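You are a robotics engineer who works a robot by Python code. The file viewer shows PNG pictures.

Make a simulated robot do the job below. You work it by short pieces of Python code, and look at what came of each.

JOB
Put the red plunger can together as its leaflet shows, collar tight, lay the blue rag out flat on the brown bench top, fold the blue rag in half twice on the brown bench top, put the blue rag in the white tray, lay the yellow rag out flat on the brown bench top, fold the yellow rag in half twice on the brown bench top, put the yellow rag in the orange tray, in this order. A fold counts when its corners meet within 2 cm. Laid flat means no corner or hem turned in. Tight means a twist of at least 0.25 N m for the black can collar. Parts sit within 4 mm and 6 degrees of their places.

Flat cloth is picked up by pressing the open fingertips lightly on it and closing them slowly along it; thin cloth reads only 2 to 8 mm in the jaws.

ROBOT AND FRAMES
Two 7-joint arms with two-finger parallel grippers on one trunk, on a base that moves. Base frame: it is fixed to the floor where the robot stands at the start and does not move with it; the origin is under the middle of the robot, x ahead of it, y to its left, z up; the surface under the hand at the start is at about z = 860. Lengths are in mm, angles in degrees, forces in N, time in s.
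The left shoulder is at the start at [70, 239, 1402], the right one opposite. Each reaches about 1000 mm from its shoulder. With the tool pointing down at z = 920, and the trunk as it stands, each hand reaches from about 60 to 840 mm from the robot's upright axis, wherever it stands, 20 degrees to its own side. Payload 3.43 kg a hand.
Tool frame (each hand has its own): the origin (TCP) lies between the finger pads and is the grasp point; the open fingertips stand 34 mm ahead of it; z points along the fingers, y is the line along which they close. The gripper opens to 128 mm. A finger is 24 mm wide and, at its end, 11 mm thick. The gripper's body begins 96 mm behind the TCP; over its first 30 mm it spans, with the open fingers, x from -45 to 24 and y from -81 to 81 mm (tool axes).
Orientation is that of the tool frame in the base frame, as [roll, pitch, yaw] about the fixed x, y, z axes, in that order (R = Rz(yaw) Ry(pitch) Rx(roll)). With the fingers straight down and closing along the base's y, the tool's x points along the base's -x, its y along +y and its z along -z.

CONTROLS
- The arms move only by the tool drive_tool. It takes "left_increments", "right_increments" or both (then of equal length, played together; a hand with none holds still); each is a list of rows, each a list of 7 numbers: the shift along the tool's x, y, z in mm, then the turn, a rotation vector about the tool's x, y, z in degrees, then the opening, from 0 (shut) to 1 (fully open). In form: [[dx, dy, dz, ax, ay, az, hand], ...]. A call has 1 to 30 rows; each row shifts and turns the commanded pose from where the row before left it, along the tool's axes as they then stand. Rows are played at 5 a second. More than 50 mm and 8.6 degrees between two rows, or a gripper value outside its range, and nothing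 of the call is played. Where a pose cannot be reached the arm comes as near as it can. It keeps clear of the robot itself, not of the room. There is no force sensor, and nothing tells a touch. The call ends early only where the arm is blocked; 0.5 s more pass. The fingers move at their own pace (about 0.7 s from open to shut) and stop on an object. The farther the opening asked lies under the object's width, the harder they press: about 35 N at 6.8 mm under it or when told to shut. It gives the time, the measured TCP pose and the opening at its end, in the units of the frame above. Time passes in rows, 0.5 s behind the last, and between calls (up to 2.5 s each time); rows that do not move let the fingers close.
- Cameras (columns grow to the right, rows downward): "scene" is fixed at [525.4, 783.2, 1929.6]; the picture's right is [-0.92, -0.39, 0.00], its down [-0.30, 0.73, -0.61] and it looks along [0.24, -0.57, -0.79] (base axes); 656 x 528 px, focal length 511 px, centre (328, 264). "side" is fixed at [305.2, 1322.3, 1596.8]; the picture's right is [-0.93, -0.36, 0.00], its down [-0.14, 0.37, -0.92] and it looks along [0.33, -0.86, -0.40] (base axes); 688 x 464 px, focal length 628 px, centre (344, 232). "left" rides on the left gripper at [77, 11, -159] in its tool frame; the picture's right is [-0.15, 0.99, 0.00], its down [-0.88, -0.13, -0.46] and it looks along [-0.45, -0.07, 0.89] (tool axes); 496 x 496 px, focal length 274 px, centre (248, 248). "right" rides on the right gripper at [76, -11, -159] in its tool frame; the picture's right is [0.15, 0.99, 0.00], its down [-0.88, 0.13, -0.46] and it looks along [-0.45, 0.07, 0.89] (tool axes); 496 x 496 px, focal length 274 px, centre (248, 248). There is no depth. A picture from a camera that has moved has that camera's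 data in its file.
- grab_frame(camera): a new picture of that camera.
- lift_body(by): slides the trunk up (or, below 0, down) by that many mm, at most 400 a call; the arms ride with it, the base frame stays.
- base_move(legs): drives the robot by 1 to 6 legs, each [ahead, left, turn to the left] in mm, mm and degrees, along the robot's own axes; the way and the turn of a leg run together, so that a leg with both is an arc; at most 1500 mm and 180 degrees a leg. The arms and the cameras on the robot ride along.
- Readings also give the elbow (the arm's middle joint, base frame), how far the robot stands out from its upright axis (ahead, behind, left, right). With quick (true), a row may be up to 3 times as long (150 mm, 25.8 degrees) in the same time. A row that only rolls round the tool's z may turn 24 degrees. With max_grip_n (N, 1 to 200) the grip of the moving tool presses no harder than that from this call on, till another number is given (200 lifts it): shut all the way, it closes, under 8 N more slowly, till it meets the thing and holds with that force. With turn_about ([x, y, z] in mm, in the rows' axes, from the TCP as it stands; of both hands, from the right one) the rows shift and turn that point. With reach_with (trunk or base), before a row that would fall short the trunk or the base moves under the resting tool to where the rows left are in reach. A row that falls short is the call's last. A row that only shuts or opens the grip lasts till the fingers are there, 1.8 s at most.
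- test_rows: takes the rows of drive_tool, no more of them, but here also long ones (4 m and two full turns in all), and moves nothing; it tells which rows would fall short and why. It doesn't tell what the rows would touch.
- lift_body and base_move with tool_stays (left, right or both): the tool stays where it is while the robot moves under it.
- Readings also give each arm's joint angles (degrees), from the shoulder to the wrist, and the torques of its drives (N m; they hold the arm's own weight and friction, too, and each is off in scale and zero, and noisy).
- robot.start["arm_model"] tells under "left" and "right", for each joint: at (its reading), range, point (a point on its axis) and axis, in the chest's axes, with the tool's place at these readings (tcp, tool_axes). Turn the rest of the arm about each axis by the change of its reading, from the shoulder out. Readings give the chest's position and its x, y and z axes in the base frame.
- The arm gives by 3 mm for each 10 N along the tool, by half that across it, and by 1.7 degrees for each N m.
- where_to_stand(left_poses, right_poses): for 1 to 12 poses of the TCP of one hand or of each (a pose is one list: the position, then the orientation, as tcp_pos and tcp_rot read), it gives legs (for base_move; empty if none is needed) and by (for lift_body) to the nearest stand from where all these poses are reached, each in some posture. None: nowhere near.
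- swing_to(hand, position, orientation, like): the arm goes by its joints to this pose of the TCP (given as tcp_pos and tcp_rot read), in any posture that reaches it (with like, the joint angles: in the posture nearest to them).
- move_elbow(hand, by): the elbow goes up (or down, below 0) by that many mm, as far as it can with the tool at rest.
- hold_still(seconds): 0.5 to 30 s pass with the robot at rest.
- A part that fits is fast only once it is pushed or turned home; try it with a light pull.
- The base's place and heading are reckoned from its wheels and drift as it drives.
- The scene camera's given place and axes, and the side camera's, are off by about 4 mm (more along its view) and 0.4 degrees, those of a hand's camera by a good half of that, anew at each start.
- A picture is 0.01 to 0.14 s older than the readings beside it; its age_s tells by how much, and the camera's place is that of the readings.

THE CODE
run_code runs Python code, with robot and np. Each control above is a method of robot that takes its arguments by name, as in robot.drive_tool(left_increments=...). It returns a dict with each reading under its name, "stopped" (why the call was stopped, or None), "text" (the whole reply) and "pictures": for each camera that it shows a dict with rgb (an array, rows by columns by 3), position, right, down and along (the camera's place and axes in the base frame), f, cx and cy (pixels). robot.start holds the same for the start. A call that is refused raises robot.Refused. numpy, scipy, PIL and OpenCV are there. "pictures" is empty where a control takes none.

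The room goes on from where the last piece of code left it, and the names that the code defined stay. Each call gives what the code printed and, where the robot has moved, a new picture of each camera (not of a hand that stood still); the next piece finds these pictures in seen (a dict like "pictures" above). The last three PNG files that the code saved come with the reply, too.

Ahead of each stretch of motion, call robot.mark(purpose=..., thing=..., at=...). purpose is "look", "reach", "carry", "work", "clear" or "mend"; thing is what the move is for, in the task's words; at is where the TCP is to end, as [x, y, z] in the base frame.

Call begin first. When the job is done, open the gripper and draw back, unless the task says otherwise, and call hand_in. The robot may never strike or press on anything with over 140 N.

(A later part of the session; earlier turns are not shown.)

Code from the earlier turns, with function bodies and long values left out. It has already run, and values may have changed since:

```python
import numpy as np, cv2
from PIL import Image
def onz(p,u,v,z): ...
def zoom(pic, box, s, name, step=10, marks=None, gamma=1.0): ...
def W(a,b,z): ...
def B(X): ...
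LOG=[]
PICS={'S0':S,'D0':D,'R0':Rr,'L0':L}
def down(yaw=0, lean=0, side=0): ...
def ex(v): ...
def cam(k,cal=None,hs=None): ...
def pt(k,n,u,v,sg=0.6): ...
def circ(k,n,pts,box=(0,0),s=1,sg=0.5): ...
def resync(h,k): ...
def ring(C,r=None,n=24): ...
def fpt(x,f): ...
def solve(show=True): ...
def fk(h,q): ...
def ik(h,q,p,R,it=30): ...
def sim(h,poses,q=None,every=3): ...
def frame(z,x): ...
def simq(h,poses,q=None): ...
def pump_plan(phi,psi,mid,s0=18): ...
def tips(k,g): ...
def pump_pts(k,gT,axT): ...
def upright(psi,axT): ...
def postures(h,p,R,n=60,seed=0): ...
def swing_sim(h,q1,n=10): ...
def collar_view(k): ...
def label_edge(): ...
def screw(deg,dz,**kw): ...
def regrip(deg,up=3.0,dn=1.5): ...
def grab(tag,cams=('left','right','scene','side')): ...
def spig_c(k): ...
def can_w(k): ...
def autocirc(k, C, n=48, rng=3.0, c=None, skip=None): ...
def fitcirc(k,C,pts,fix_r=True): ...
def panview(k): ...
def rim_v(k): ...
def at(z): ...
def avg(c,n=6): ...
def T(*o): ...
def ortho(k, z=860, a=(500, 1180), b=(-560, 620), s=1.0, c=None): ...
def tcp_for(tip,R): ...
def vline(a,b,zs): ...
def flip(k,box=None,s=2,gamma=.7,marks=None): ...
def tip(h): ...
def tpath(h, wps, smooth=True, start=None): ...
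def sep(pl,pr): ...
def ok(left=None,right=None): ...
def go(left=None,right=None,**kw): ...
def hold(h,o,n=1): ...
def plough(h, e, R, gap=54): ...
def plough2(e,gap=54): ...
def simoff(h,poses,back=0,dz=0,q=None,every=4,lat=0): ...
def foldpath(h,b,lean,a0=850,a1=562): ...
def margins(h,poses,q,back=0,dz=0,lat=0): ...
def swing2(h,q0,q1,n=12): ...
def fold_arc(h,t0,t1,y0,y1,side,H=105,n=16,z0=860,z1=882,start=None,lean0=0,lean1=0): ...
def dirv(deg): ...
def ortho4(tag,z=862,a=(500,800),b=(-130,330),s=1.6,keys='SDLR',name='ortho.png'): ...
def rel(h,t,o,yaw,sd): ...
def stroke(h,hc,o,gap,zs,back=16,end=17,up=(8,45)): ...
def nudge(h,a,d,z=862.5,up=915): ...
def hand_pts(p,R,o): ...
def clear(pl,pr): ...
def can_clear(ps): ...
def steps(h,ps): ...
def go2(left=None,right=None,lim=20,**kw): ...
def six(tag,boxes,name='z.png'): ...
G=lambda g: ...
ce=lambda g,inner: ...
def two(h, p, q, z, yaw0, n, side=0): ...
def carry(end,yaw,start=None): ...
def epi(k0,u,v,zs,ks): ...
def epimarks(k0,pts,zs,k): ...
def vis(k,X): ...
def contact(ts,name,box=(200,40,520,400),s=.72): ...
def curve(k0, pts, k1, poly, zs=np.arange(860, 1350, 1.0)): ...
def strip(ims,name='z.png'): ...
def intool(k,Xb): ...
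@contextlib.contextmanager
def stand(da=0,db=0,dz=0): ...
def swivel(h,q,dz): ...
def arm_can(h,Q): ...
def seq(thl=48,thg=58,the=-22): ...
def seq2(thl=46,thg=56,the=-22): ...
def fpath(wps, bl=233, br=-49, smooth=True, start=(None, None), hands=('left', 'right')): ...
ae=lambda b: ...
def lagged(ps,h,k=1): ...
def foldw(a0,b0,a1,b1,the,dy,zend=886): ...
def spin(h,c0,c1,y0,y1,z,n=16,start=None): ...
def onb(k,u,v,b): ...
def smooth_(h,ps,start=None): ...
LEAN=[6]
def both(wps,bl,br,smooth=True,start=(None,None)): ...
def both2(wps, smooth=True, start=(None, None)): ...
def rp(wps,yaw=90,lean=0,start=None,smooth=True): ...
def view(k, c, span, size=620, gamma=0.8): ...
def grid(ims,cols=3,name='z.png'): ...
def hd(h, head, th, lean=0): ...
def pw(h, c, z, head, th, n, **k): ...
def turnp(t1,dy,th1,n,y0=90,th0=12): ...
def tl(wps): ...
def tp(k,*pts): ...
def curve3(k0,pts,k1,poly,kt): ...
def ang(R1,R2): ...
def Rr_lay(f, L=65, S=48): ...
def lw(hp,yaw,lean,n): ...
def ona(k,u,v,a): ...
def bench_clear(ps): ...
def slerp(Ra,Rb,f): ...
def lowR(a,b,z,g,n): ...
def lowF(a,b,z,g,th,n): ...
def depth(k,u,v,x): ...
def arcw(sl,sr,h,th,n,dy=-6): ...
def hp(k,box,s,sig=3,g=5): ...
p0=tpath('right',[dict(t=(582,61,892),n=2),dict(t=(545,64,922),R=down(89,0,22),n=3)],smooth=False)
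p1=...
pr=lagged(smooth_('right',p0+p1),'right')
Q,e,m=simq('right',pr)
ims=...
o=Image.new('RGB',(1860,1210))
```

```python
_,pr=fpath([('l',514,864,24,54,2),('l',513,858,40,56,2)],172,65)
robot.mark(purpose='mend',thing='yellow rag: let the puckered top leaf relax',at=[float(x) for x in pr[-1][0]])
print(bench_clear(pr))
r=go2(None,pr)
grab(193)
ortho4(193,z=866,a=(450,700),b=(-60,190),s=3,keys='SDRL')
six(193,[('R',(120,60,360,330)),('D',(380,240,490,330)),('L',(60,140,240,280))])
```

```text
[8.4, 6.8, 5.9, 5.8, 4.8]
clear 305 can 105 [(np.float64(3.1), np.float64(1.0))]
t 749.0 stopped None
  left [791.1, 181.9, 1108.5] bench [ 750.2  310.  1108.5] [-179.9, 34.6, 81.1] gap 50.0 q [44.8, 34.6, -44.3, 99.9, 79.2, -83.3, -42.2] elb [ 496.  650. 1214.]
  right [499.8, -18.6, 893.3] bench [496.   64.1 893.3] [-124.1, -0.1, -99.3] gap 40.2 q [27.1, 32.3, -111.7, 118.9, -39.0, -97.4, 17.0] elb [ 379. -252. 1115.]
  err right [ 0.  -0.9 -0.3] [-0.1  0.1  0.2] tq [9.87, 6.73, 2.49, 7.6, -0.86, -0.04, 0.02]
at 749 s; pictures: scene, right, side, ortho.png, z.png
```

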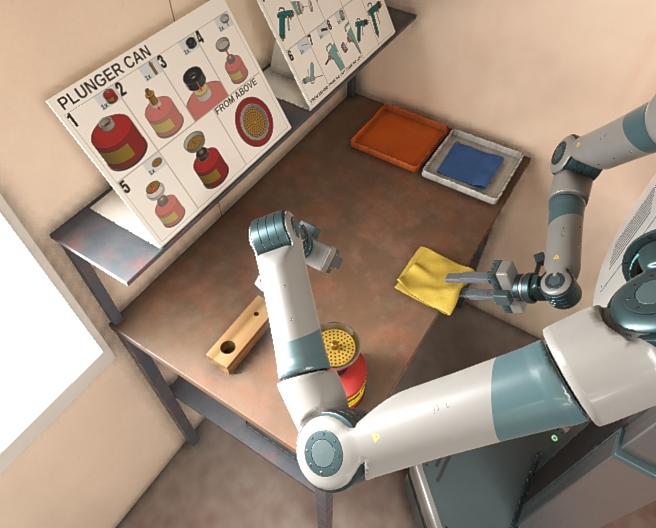

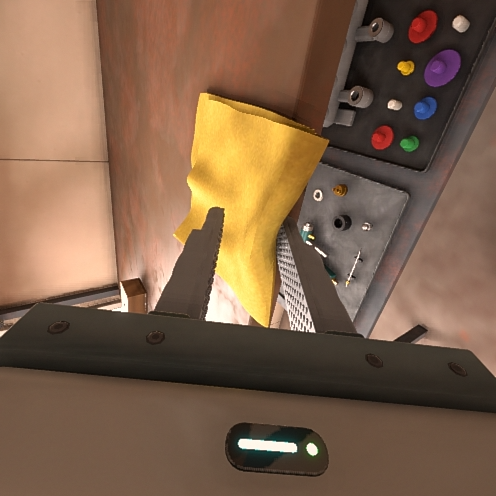

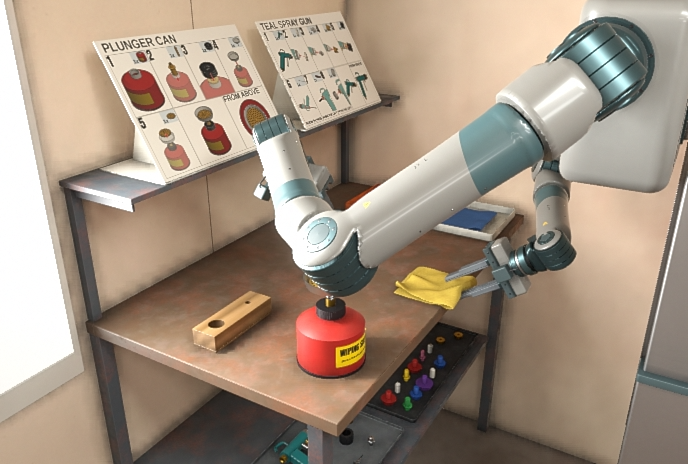

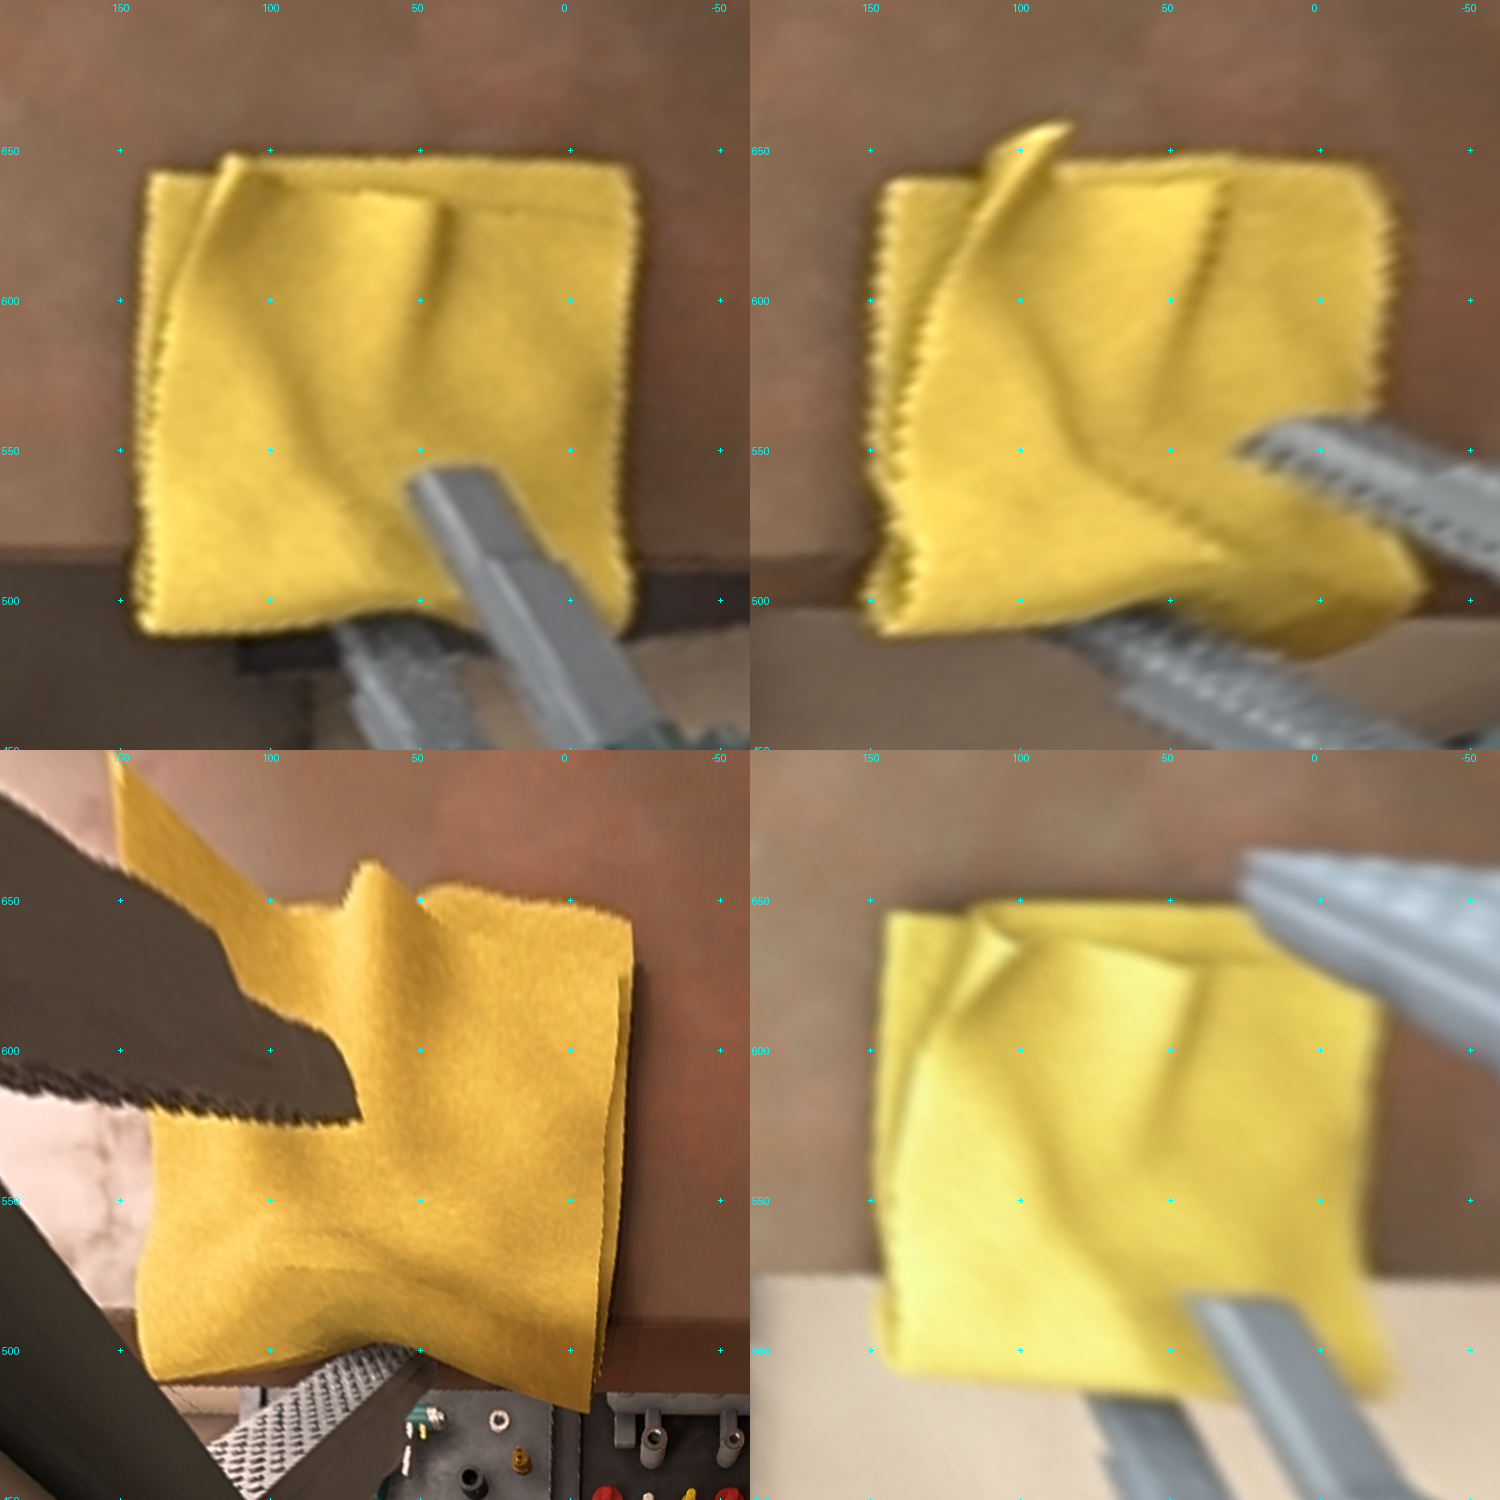

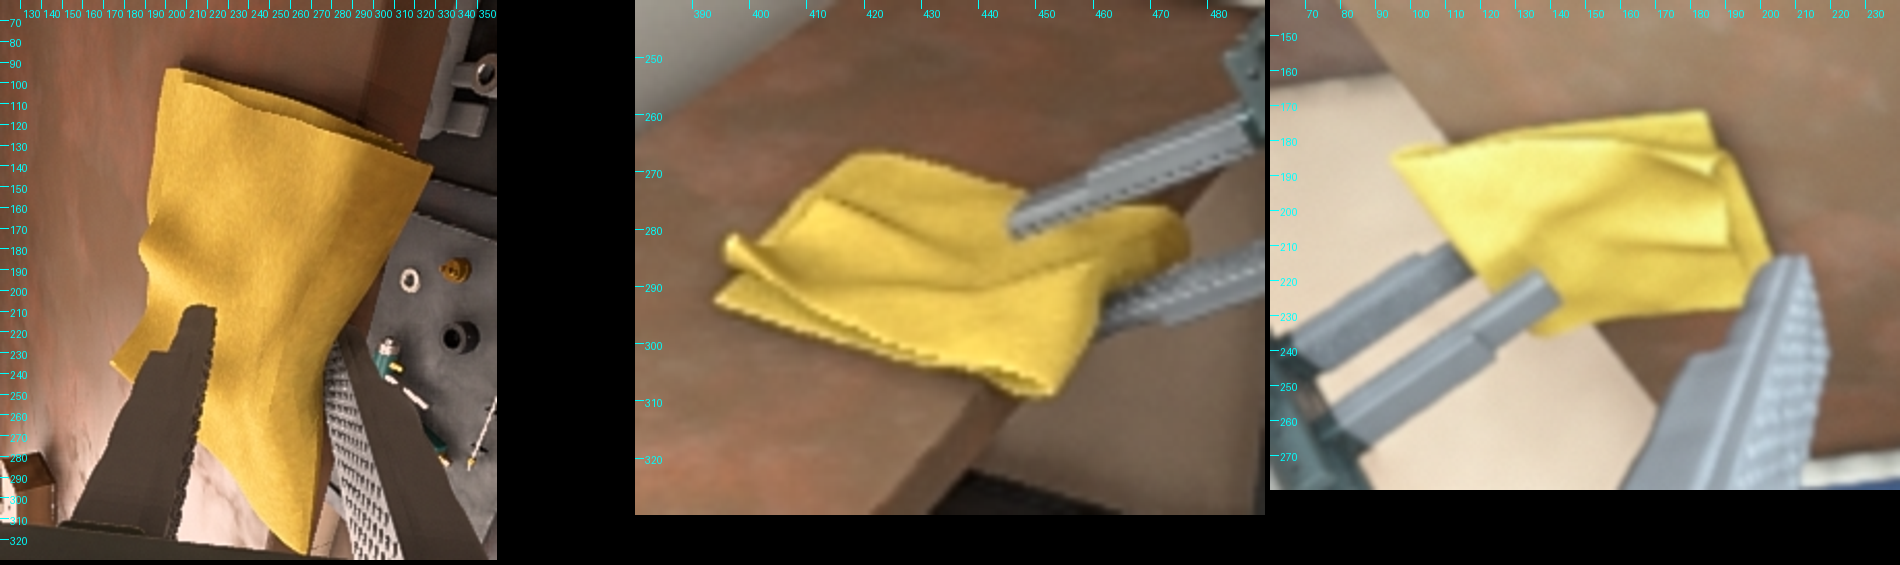

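```python
_,p1=fpath([('l',497,849,46,56,2),('l',474,852,52,54,2),('l',472,900,56,46,3)],172,65,smooth=False)
p2=tpath('right',[dict(t=(560,60,935),R=down(55,0,22),o=G(62),n=6),dict(t=(612,55,900),R=down(5,0,2),o=G(64),n=8),dict(t=(616,55,880),R=down(0),n=2),dict(t=(616,55,868),n=2)],start=p1[-1],smooth=False)
pr=smooth_('right',p1+p2)
Q,e,m=simq('right',pr);print(len(pr),round(e,1),m,steps('right',pr),Q[-1].round(),min(B(fk('right',q)[2][3])[1] for q in Q))
print(bench_clear(pr))
robot.mark(purpose='mend',thing='yellow rag: smooth the raised corner of the top leaf',at=[float(x) for x in W(627,95,897)])
r=go2(None,pr)
grab(194)
ortho4(194,z=866,a=(450,700),b=(-60,190),s=3,keys='SDRL')
six(194,[('R',(60,60,460,330)),('D',(380,240,490,330)),('L',(60,140,240,280))])
```

```text
26 0.2 [ 85.  43.  35.  11. 124.   1. 125.] (np.float64(17.0), np.float64(7.0)) [  19.   20.  -43.  106.   28. -105.   47.] -261.1
[9.3, 17.3, 27.0, 35.6, 44.4, 48.3, 56.6, 59.7, 55.8, 51.8, 50.0, 51.3, 55.7, 56.9, 54.3, 51.9, 49.6, 47.3, 45.2, 43.1, 41.0, 35.4, 26.3, 18.7, 12.7, 9.7]
clear 145 can 105 [(np.float64(17.0), np.float64(7.0))]
t 754.6 stopped None
  left [791.1, 182.0, 1108.5] bench [ 750.2  310.1 1108.5] [-179.9, 34.6, 81.1] gap 50.0 q [44.8, 34.7, -44.2, 100.1, 79.2, -83.3, -42.1] elb [ 498.  653. 1214.]
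  right [614.7, -47.7, 901.0] bench [614.1  54.4 901. ] [-180.0, -0.1, 170.4] gap 63.3 q [25.7, 26.0, -53.8, 106.5, 36.2, -99.6, 55.9] elb [ 409. -214. 1107.]
  err right [-1.9 -0.6 -1. ] [ 0.   0.1 -0.1] tq [16.46, 5.01, 4.89, 6.45, -0.18, 0.31, -0.11]
at 755 s; pictures: scene, right, side, ortho.png, z.png
```

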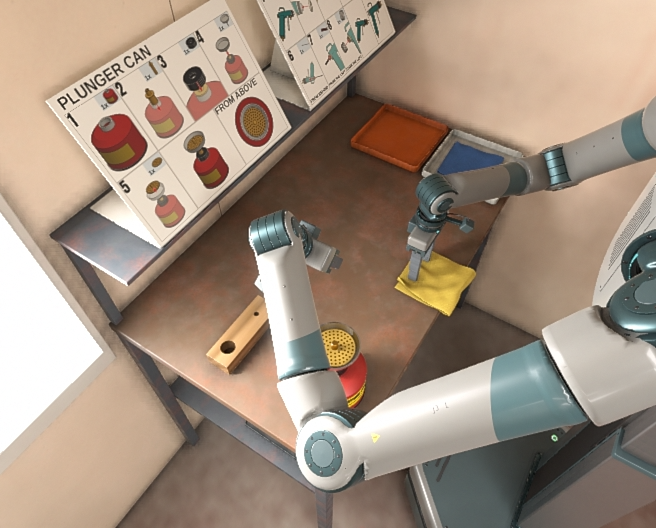

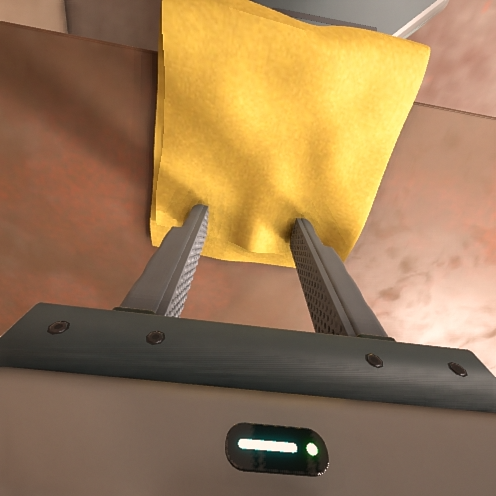

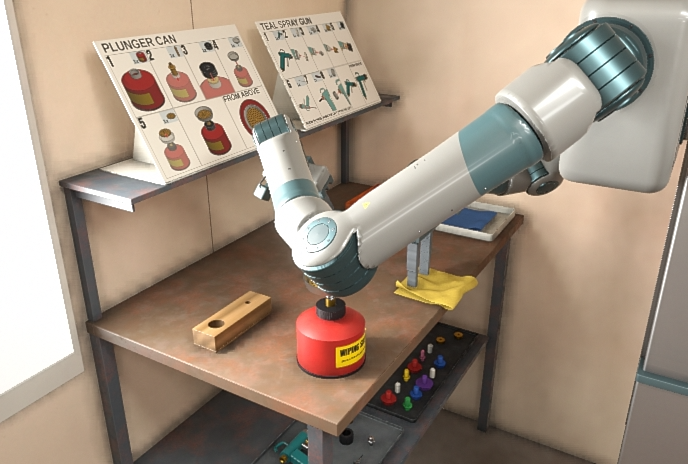

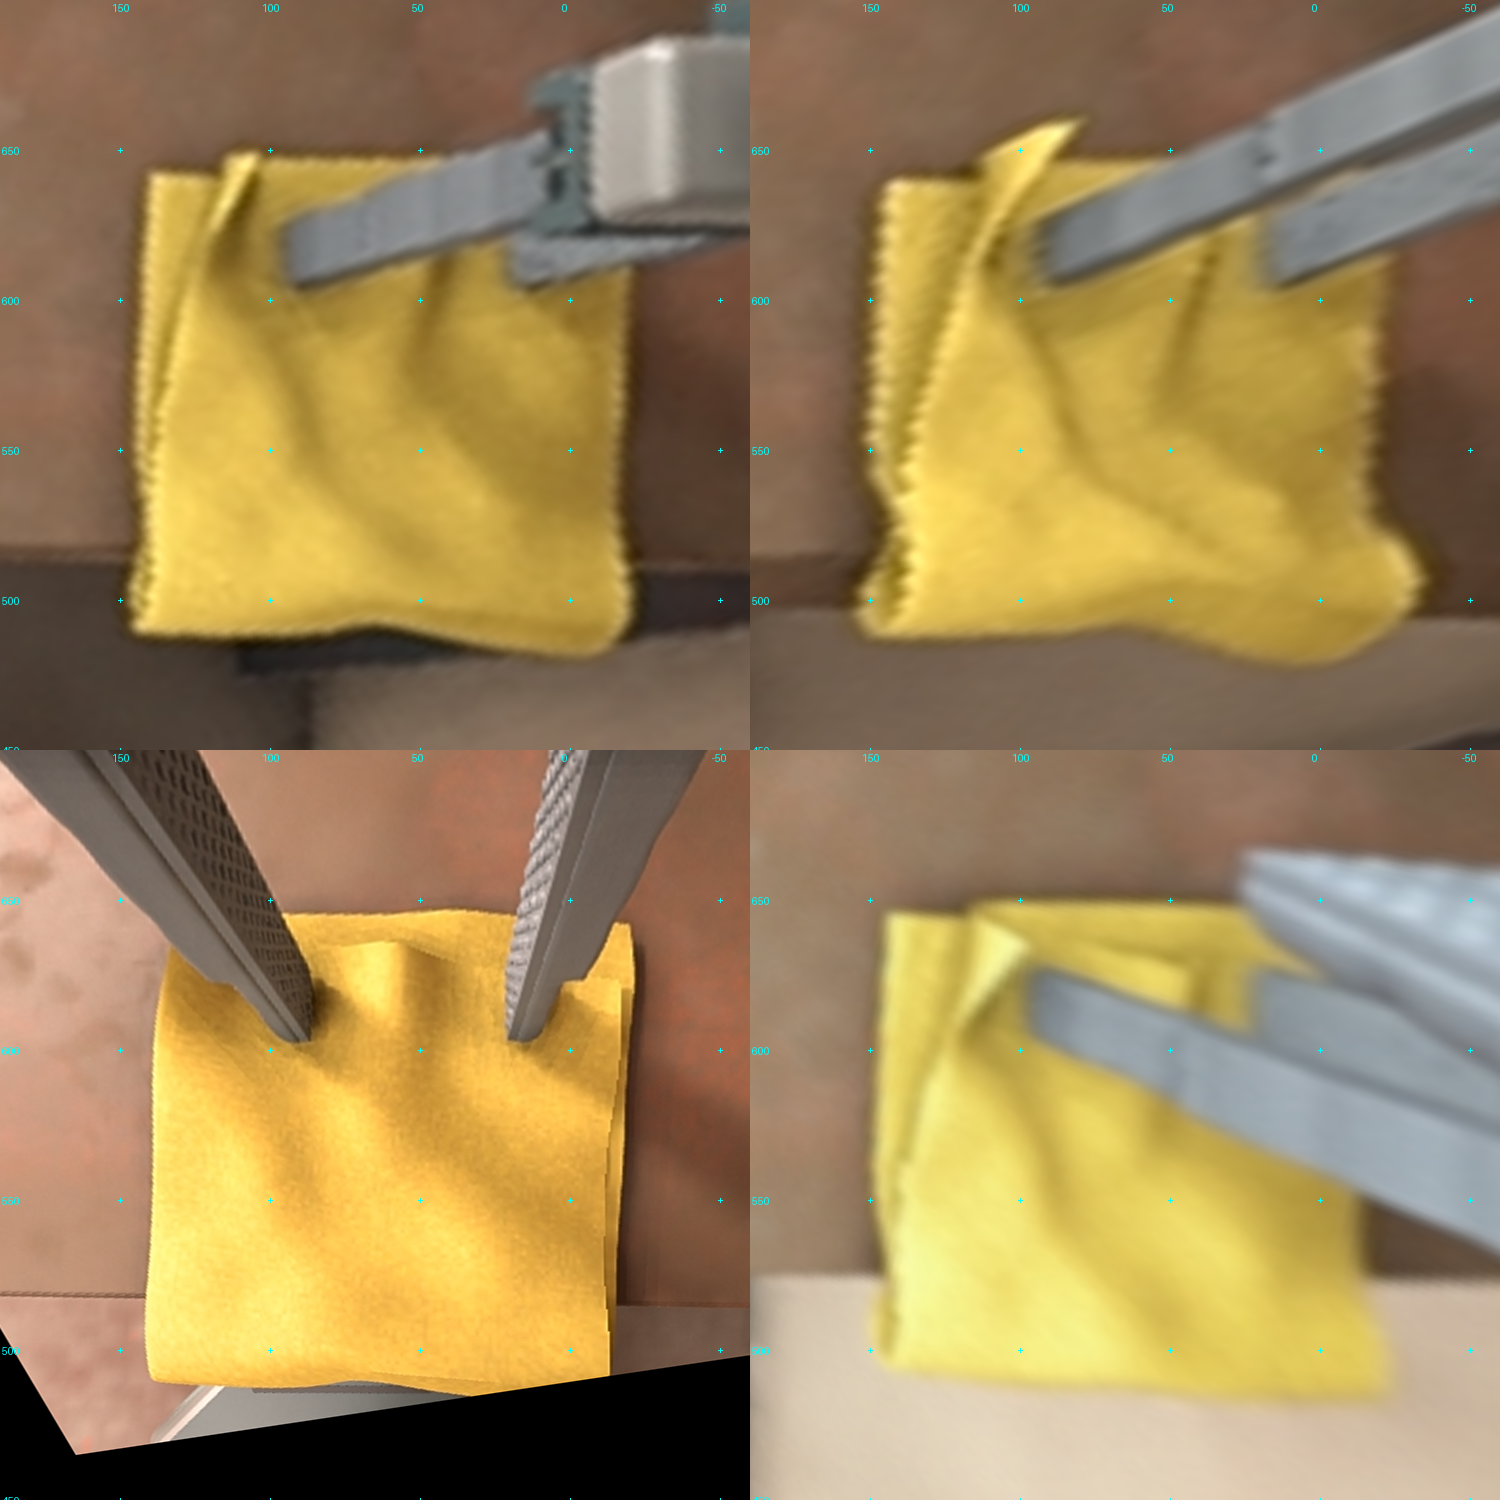

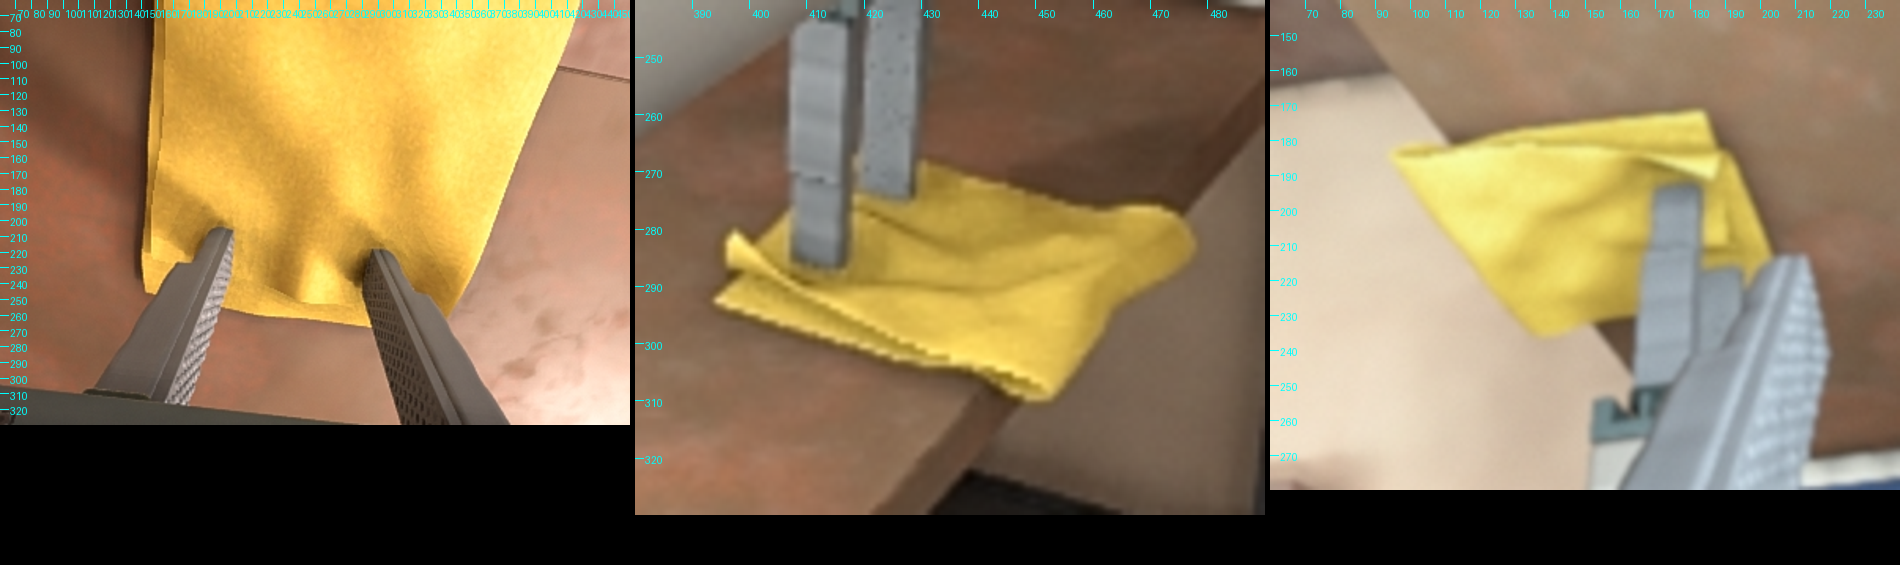

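```python
pr=tpath('right',[dict(t=(616,55,865),R=down(0,0,-2.6),n=2),dict(t=(619,66,865),R=down(-3,0,-2.2),o=G(87),n=4),dict(t=(621,76,865),R=down(-6,0,-1.8),o=G(107),n=4),dict(t=(621,76,862.5),R=down(-6,0,0),n=2)])
r=go2(None,lagged(pr,'right'))
grab(195)
ortho4(195,z=866,a=(450,700),b=(-60,190),s=3,keys='SDRL')
six(195,[('R',(60,60,460,330)),('D',(380,240,490,330)),('L',(60,140,240,280))])
```

```text
clear 133 can 105 [(np.float64(2.9), np.float64(1.3))]
t 757.4 stopped None
  left [791.0, 182.2, 1108.5] bench [ 750.1  310.3 1108.5] [-179.9, 34.6, 81.1] gap 50.0 q [44.8, 34.6, -44.3, 100.0, 79.1, -83.2, -42.2] elb [ 498.  652. 1216.]
  right [625.9, -29.2, 898.2] bench [622.1  74.5 898.2] [-179.6, 0.1, 164.8] gap 107.4 q [26.2, 22.9, -54.1, 104.1, 34.4, -100.5, 61.6] elb [ 411. -189. 1105.]
  err right [ 1.1 -1.5  1.7] [-0.41 -0.06  0.3 ] tq [15.02, 2.39, 3.3, 5.27, 0.14, 0.76, 0.09]
at 757 s; pictures: scene, right, side, ortho.png, z.png
```

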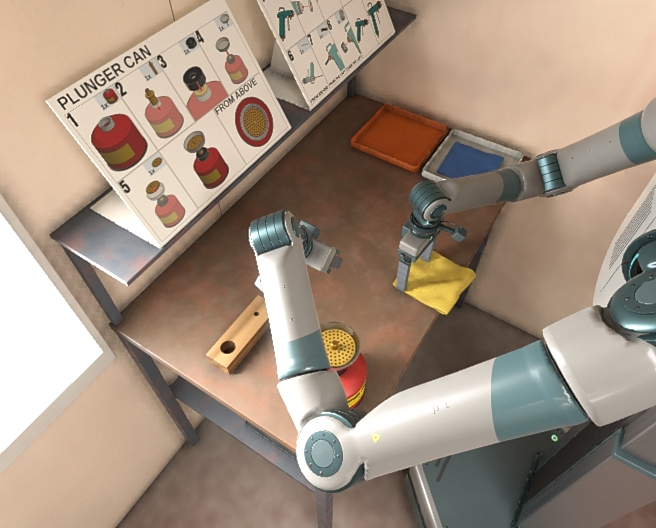

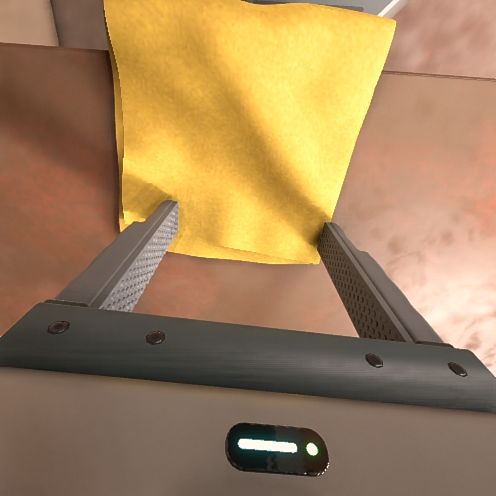

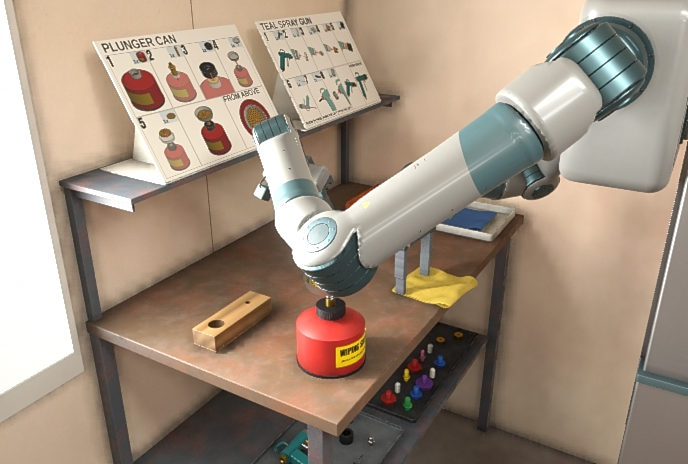

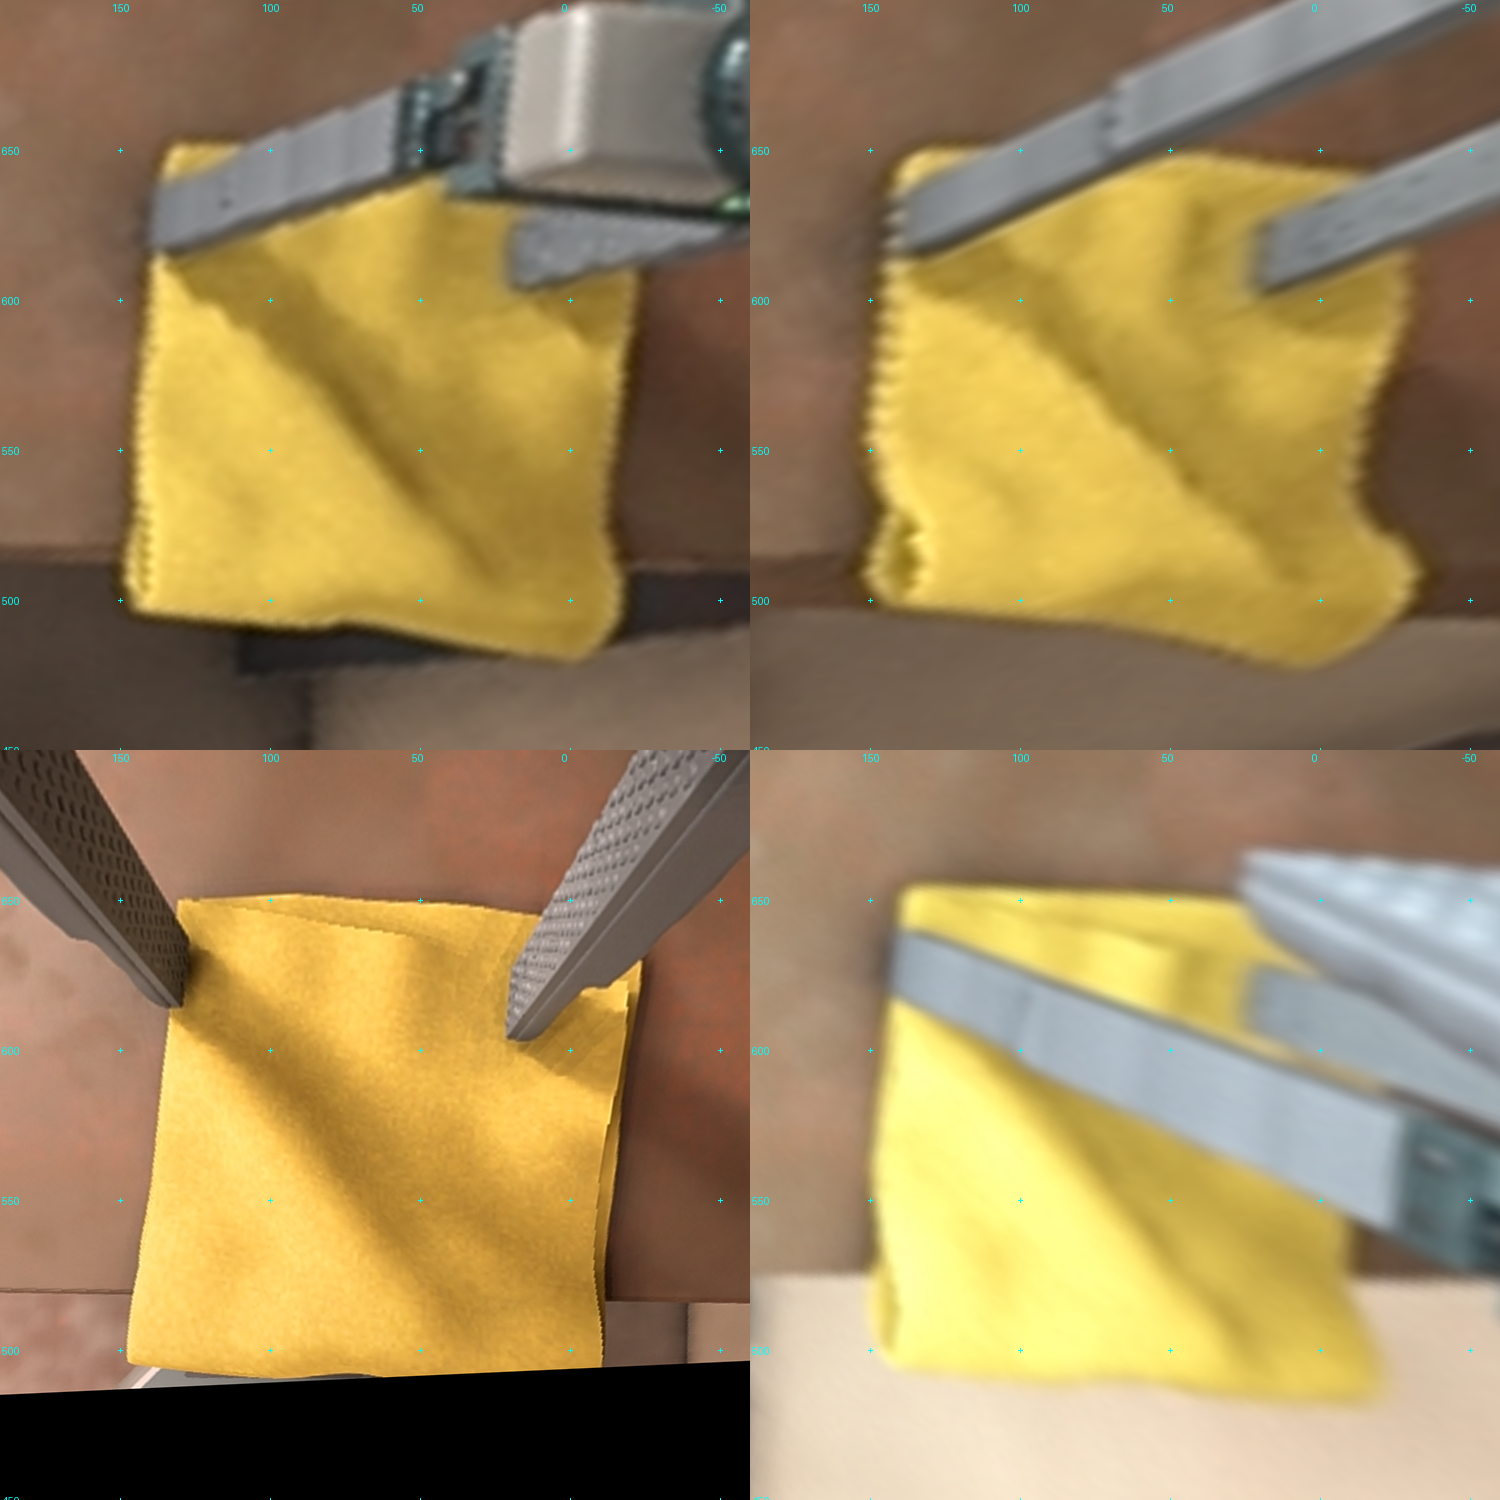

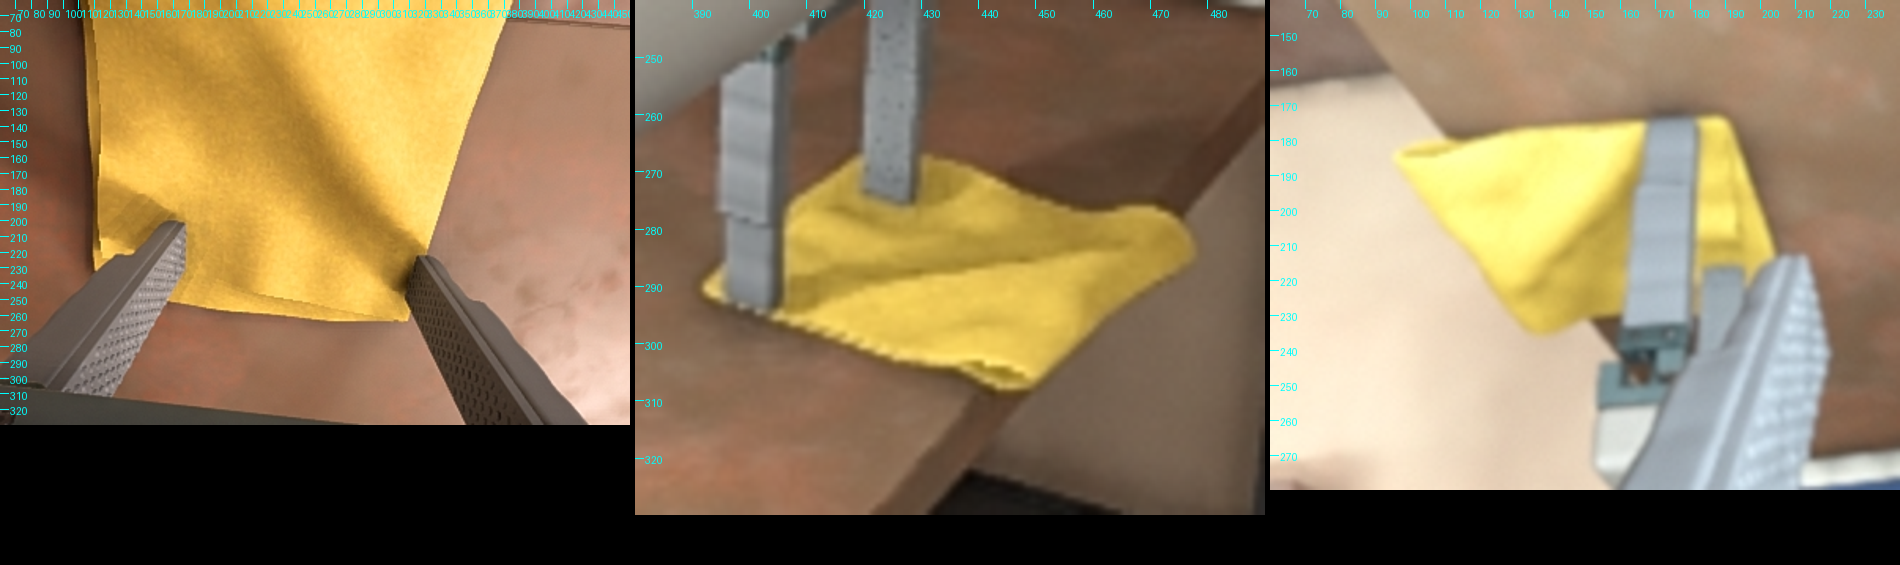

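```python
H0=np.array([621,76.]);C0=np.array([567,61.]);w=[];n=15
for i in range(1,n+1):
    f=i/n;g=np.clip((f-.08)/.92,0,1);g=.55*g+.45*(1-np.cos(np.pi*g))/2
    s=np.sin(np.pi/2*min(1,f/.45))
    C=C0+np.array([58*s-13*f**2,-1*f]);an=np.radians(94*g)
    H=C+np.array([[np.cos(an),-np.sin(an)],[np.sin(an),np.cos(an)]])@(H0-C0)
    w.append(dict(t=(*H,862),R=down(-6+94*g),n=1))
pr=tpath('right',w)
Q,e,m=simq('right',pr);print(len(pr),round(e,1),m,steps('right',pr),Q[-1].round(),np.round(w[-1]['t']))
robot.mark(purpose='mend',thing='yellow rag: turn its creased edge to the front',at=[float(x) for x in pr[-1][0]])
r=go2(None,pr)
grab(196)
ortho4(196,z=866,a=(480,730),b=(-60,190),s=3,keys='SDRL')
six(196,[('R',(60,20,460,330)),('D',(370,230,480,320)),('L',(80,140,260,280))])
```

```text
16 0.3 [ 93.  44.  68.  39. 119.  15. 111.] (np.float64(12.5), np.float64(8.5)) [ 41.  26. -79. 105.  45. -90. -13.] [593. 113. 862.]
clear 98 can 105 [(np.float64(12.5), np.float64(8.5))]
t 761.1 stopped None
  left [790.9, 182.2, 1108.6] bench [ 750.   310.2 1108.6] [-179.9, 34.6, 81.1] gap 50.0 q [44.7, 34.6, -44.3, 100.0, 79.1, -83.2, -42.2] elb [ 498.  652. 1217.]
  right [604.8, 13.3, 898.4] bench [594.3 112.9 898.4] [-179.4, 0.1, -101.5] gap 107.3 q [40.8, 25.9, -79.2, 106.4, 44.2, -89.6, -12.2] elb [ 484. -205. 1159.]
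  err right [1.  0.1 2.4] [ 0.08 -0.6  -0.  ] tq [15.02, 3.88, 3.08, 4.69, 0.43, 0.26, -0.11]
at 761 s; pictures: scene, right, side, ortho.png, z.png
```

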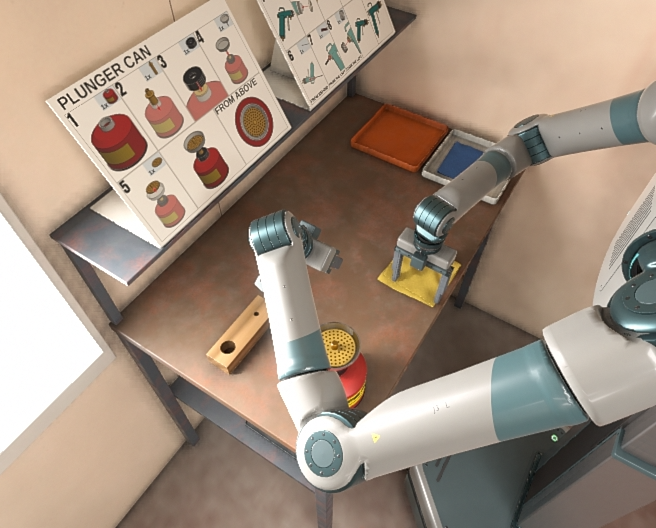

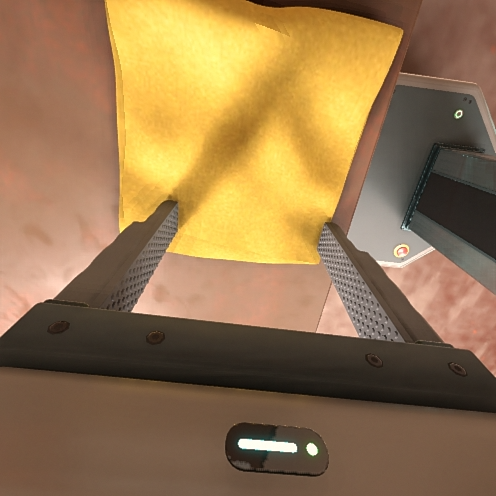

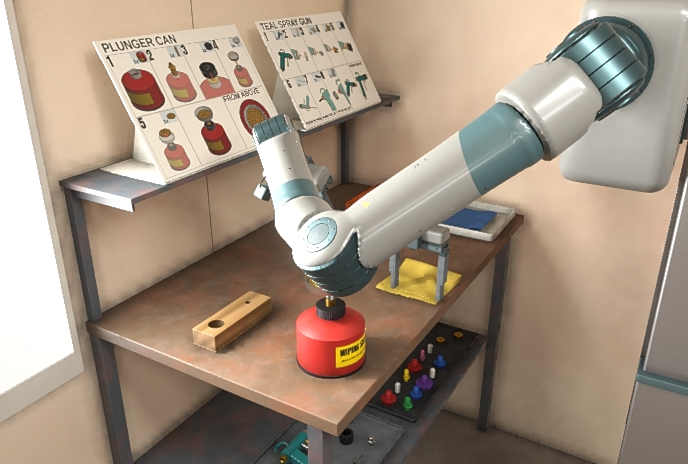

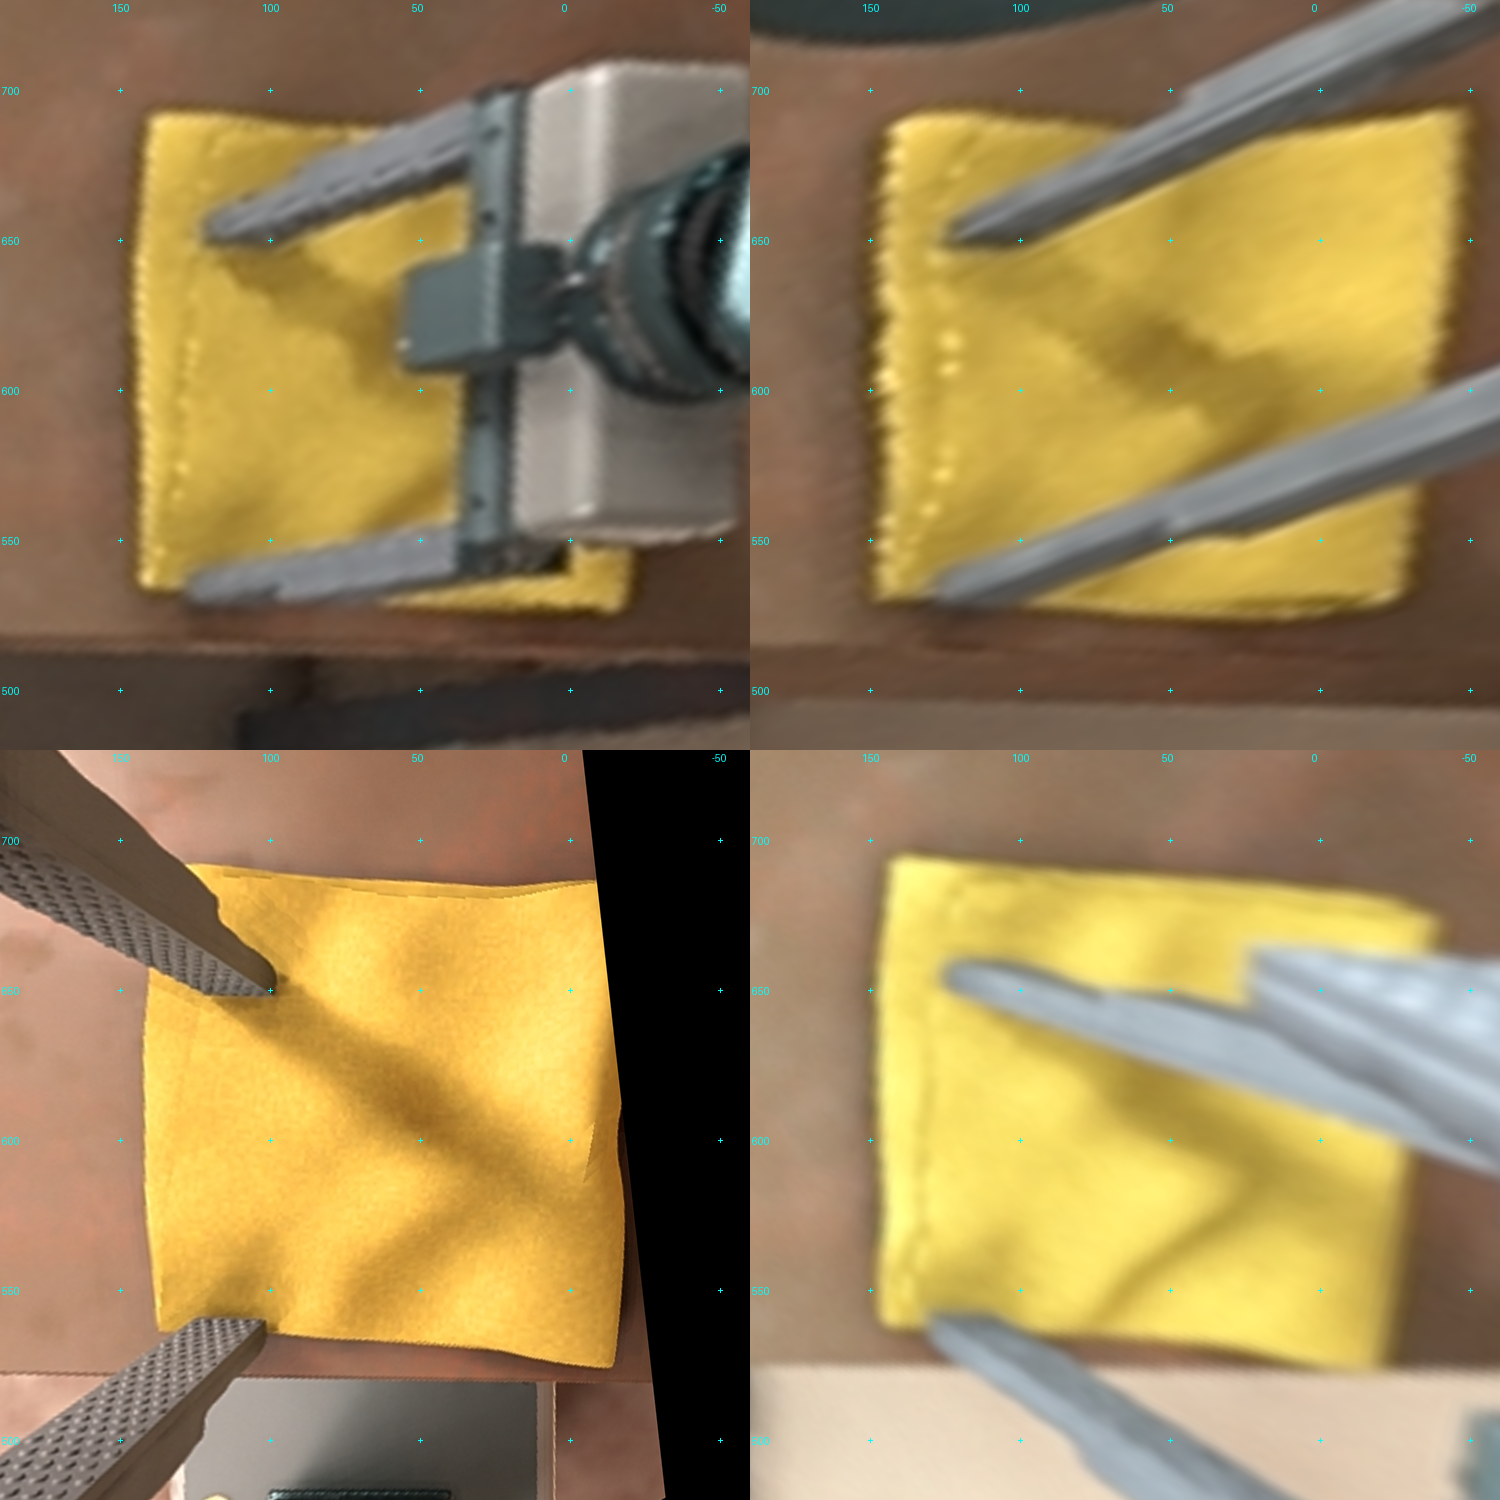

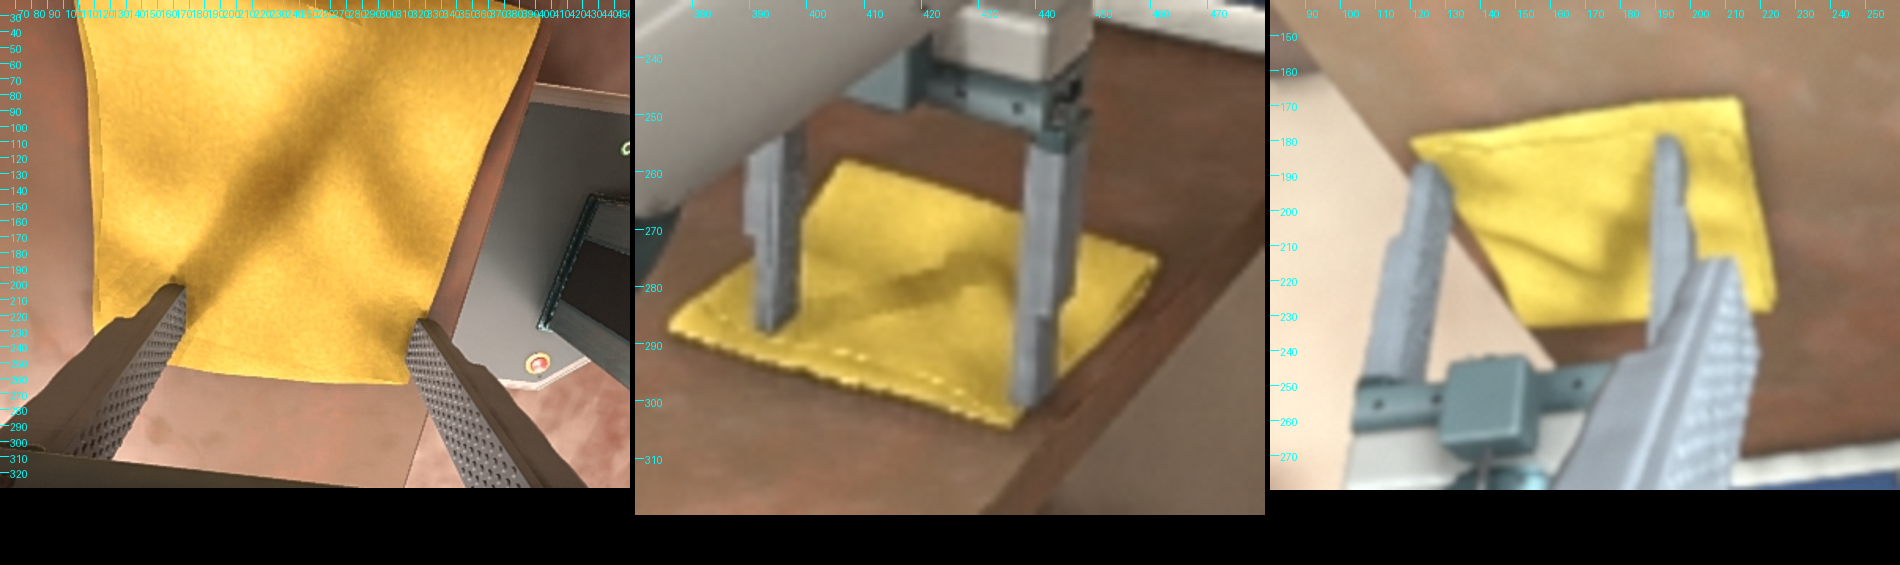

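```python
p0=tpath('right',[dict(t=(591,110,890),n=2),dict(t=(548,85,908),R=down(89,0,20),o=G(84),n=4)],smooth=False)
_,p1=fpath([('l',494,868,80,38,3),('l',500,822,88,48,3),('u',567,876,92,48,1)],172,64,start=(None,p0[-1]),smooth=False)
pr=smooth_('right',p0+p1)
Q,e,m=simq('right',pr);print(len(pr),round(e,1),m,steps('right',pr),bench_clear(pr))
robot.mark(purpose='reach',thing='yellow rag, creased edge',at=[float(x) for x in pr[-1][0]])
r=go2(None,pr)
grab(197)
ortho4(197,z=866,a=(480,730),b=(-60,190),s=3,keys='SDRL')
six(197,[('R',(60,60,360,330)),('D',(370,230,480,320)),('L',(100,140,240,260))])
```

```text
14 0.3 [ 91.  49.  43.  14. 118.  19. 159.] (np.float64(15.6), np.float64(6.0)) [10.7, 24.7, 31.0, 31.2, 33.2, 35.2, 33.2, 27.9, 25.5, 23.5, 21.5, 19.4, 19.8, 17.7]
clear 130 can 105 [(np.float64(15.6), np.float64(6.0))]
t 764.4 stopped None
  left [791.3, 181.8, 1108.4] bench [ 750.4  309.9 1108.4] [-179.8, 34.6, 81.1] gap 50.0 q [44.8, 34.6, -44.3, 99.9, 79.1, -83.2, -42.3] elb [ 495.  652. 1216.]
  right [514.4, -22.4, 864.5] bench [511.   62.8 864.5] [-132.0, -0.1, -99.3] gap 91.9 q [24.3, 33.8, -102.5, 116.8, -30.4, -88.5, 12.4] elb [ 365. -260. 1111.]
  err right [ 0.1 -1.2 -0.1] [-0.1 -0.   0.2] tq [9.14, 7.55, 2.47, 7.19, -0.79, 0.04, 0.0]
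at 764 s; pictures: scene, right, side, ortho.png, z.png
```

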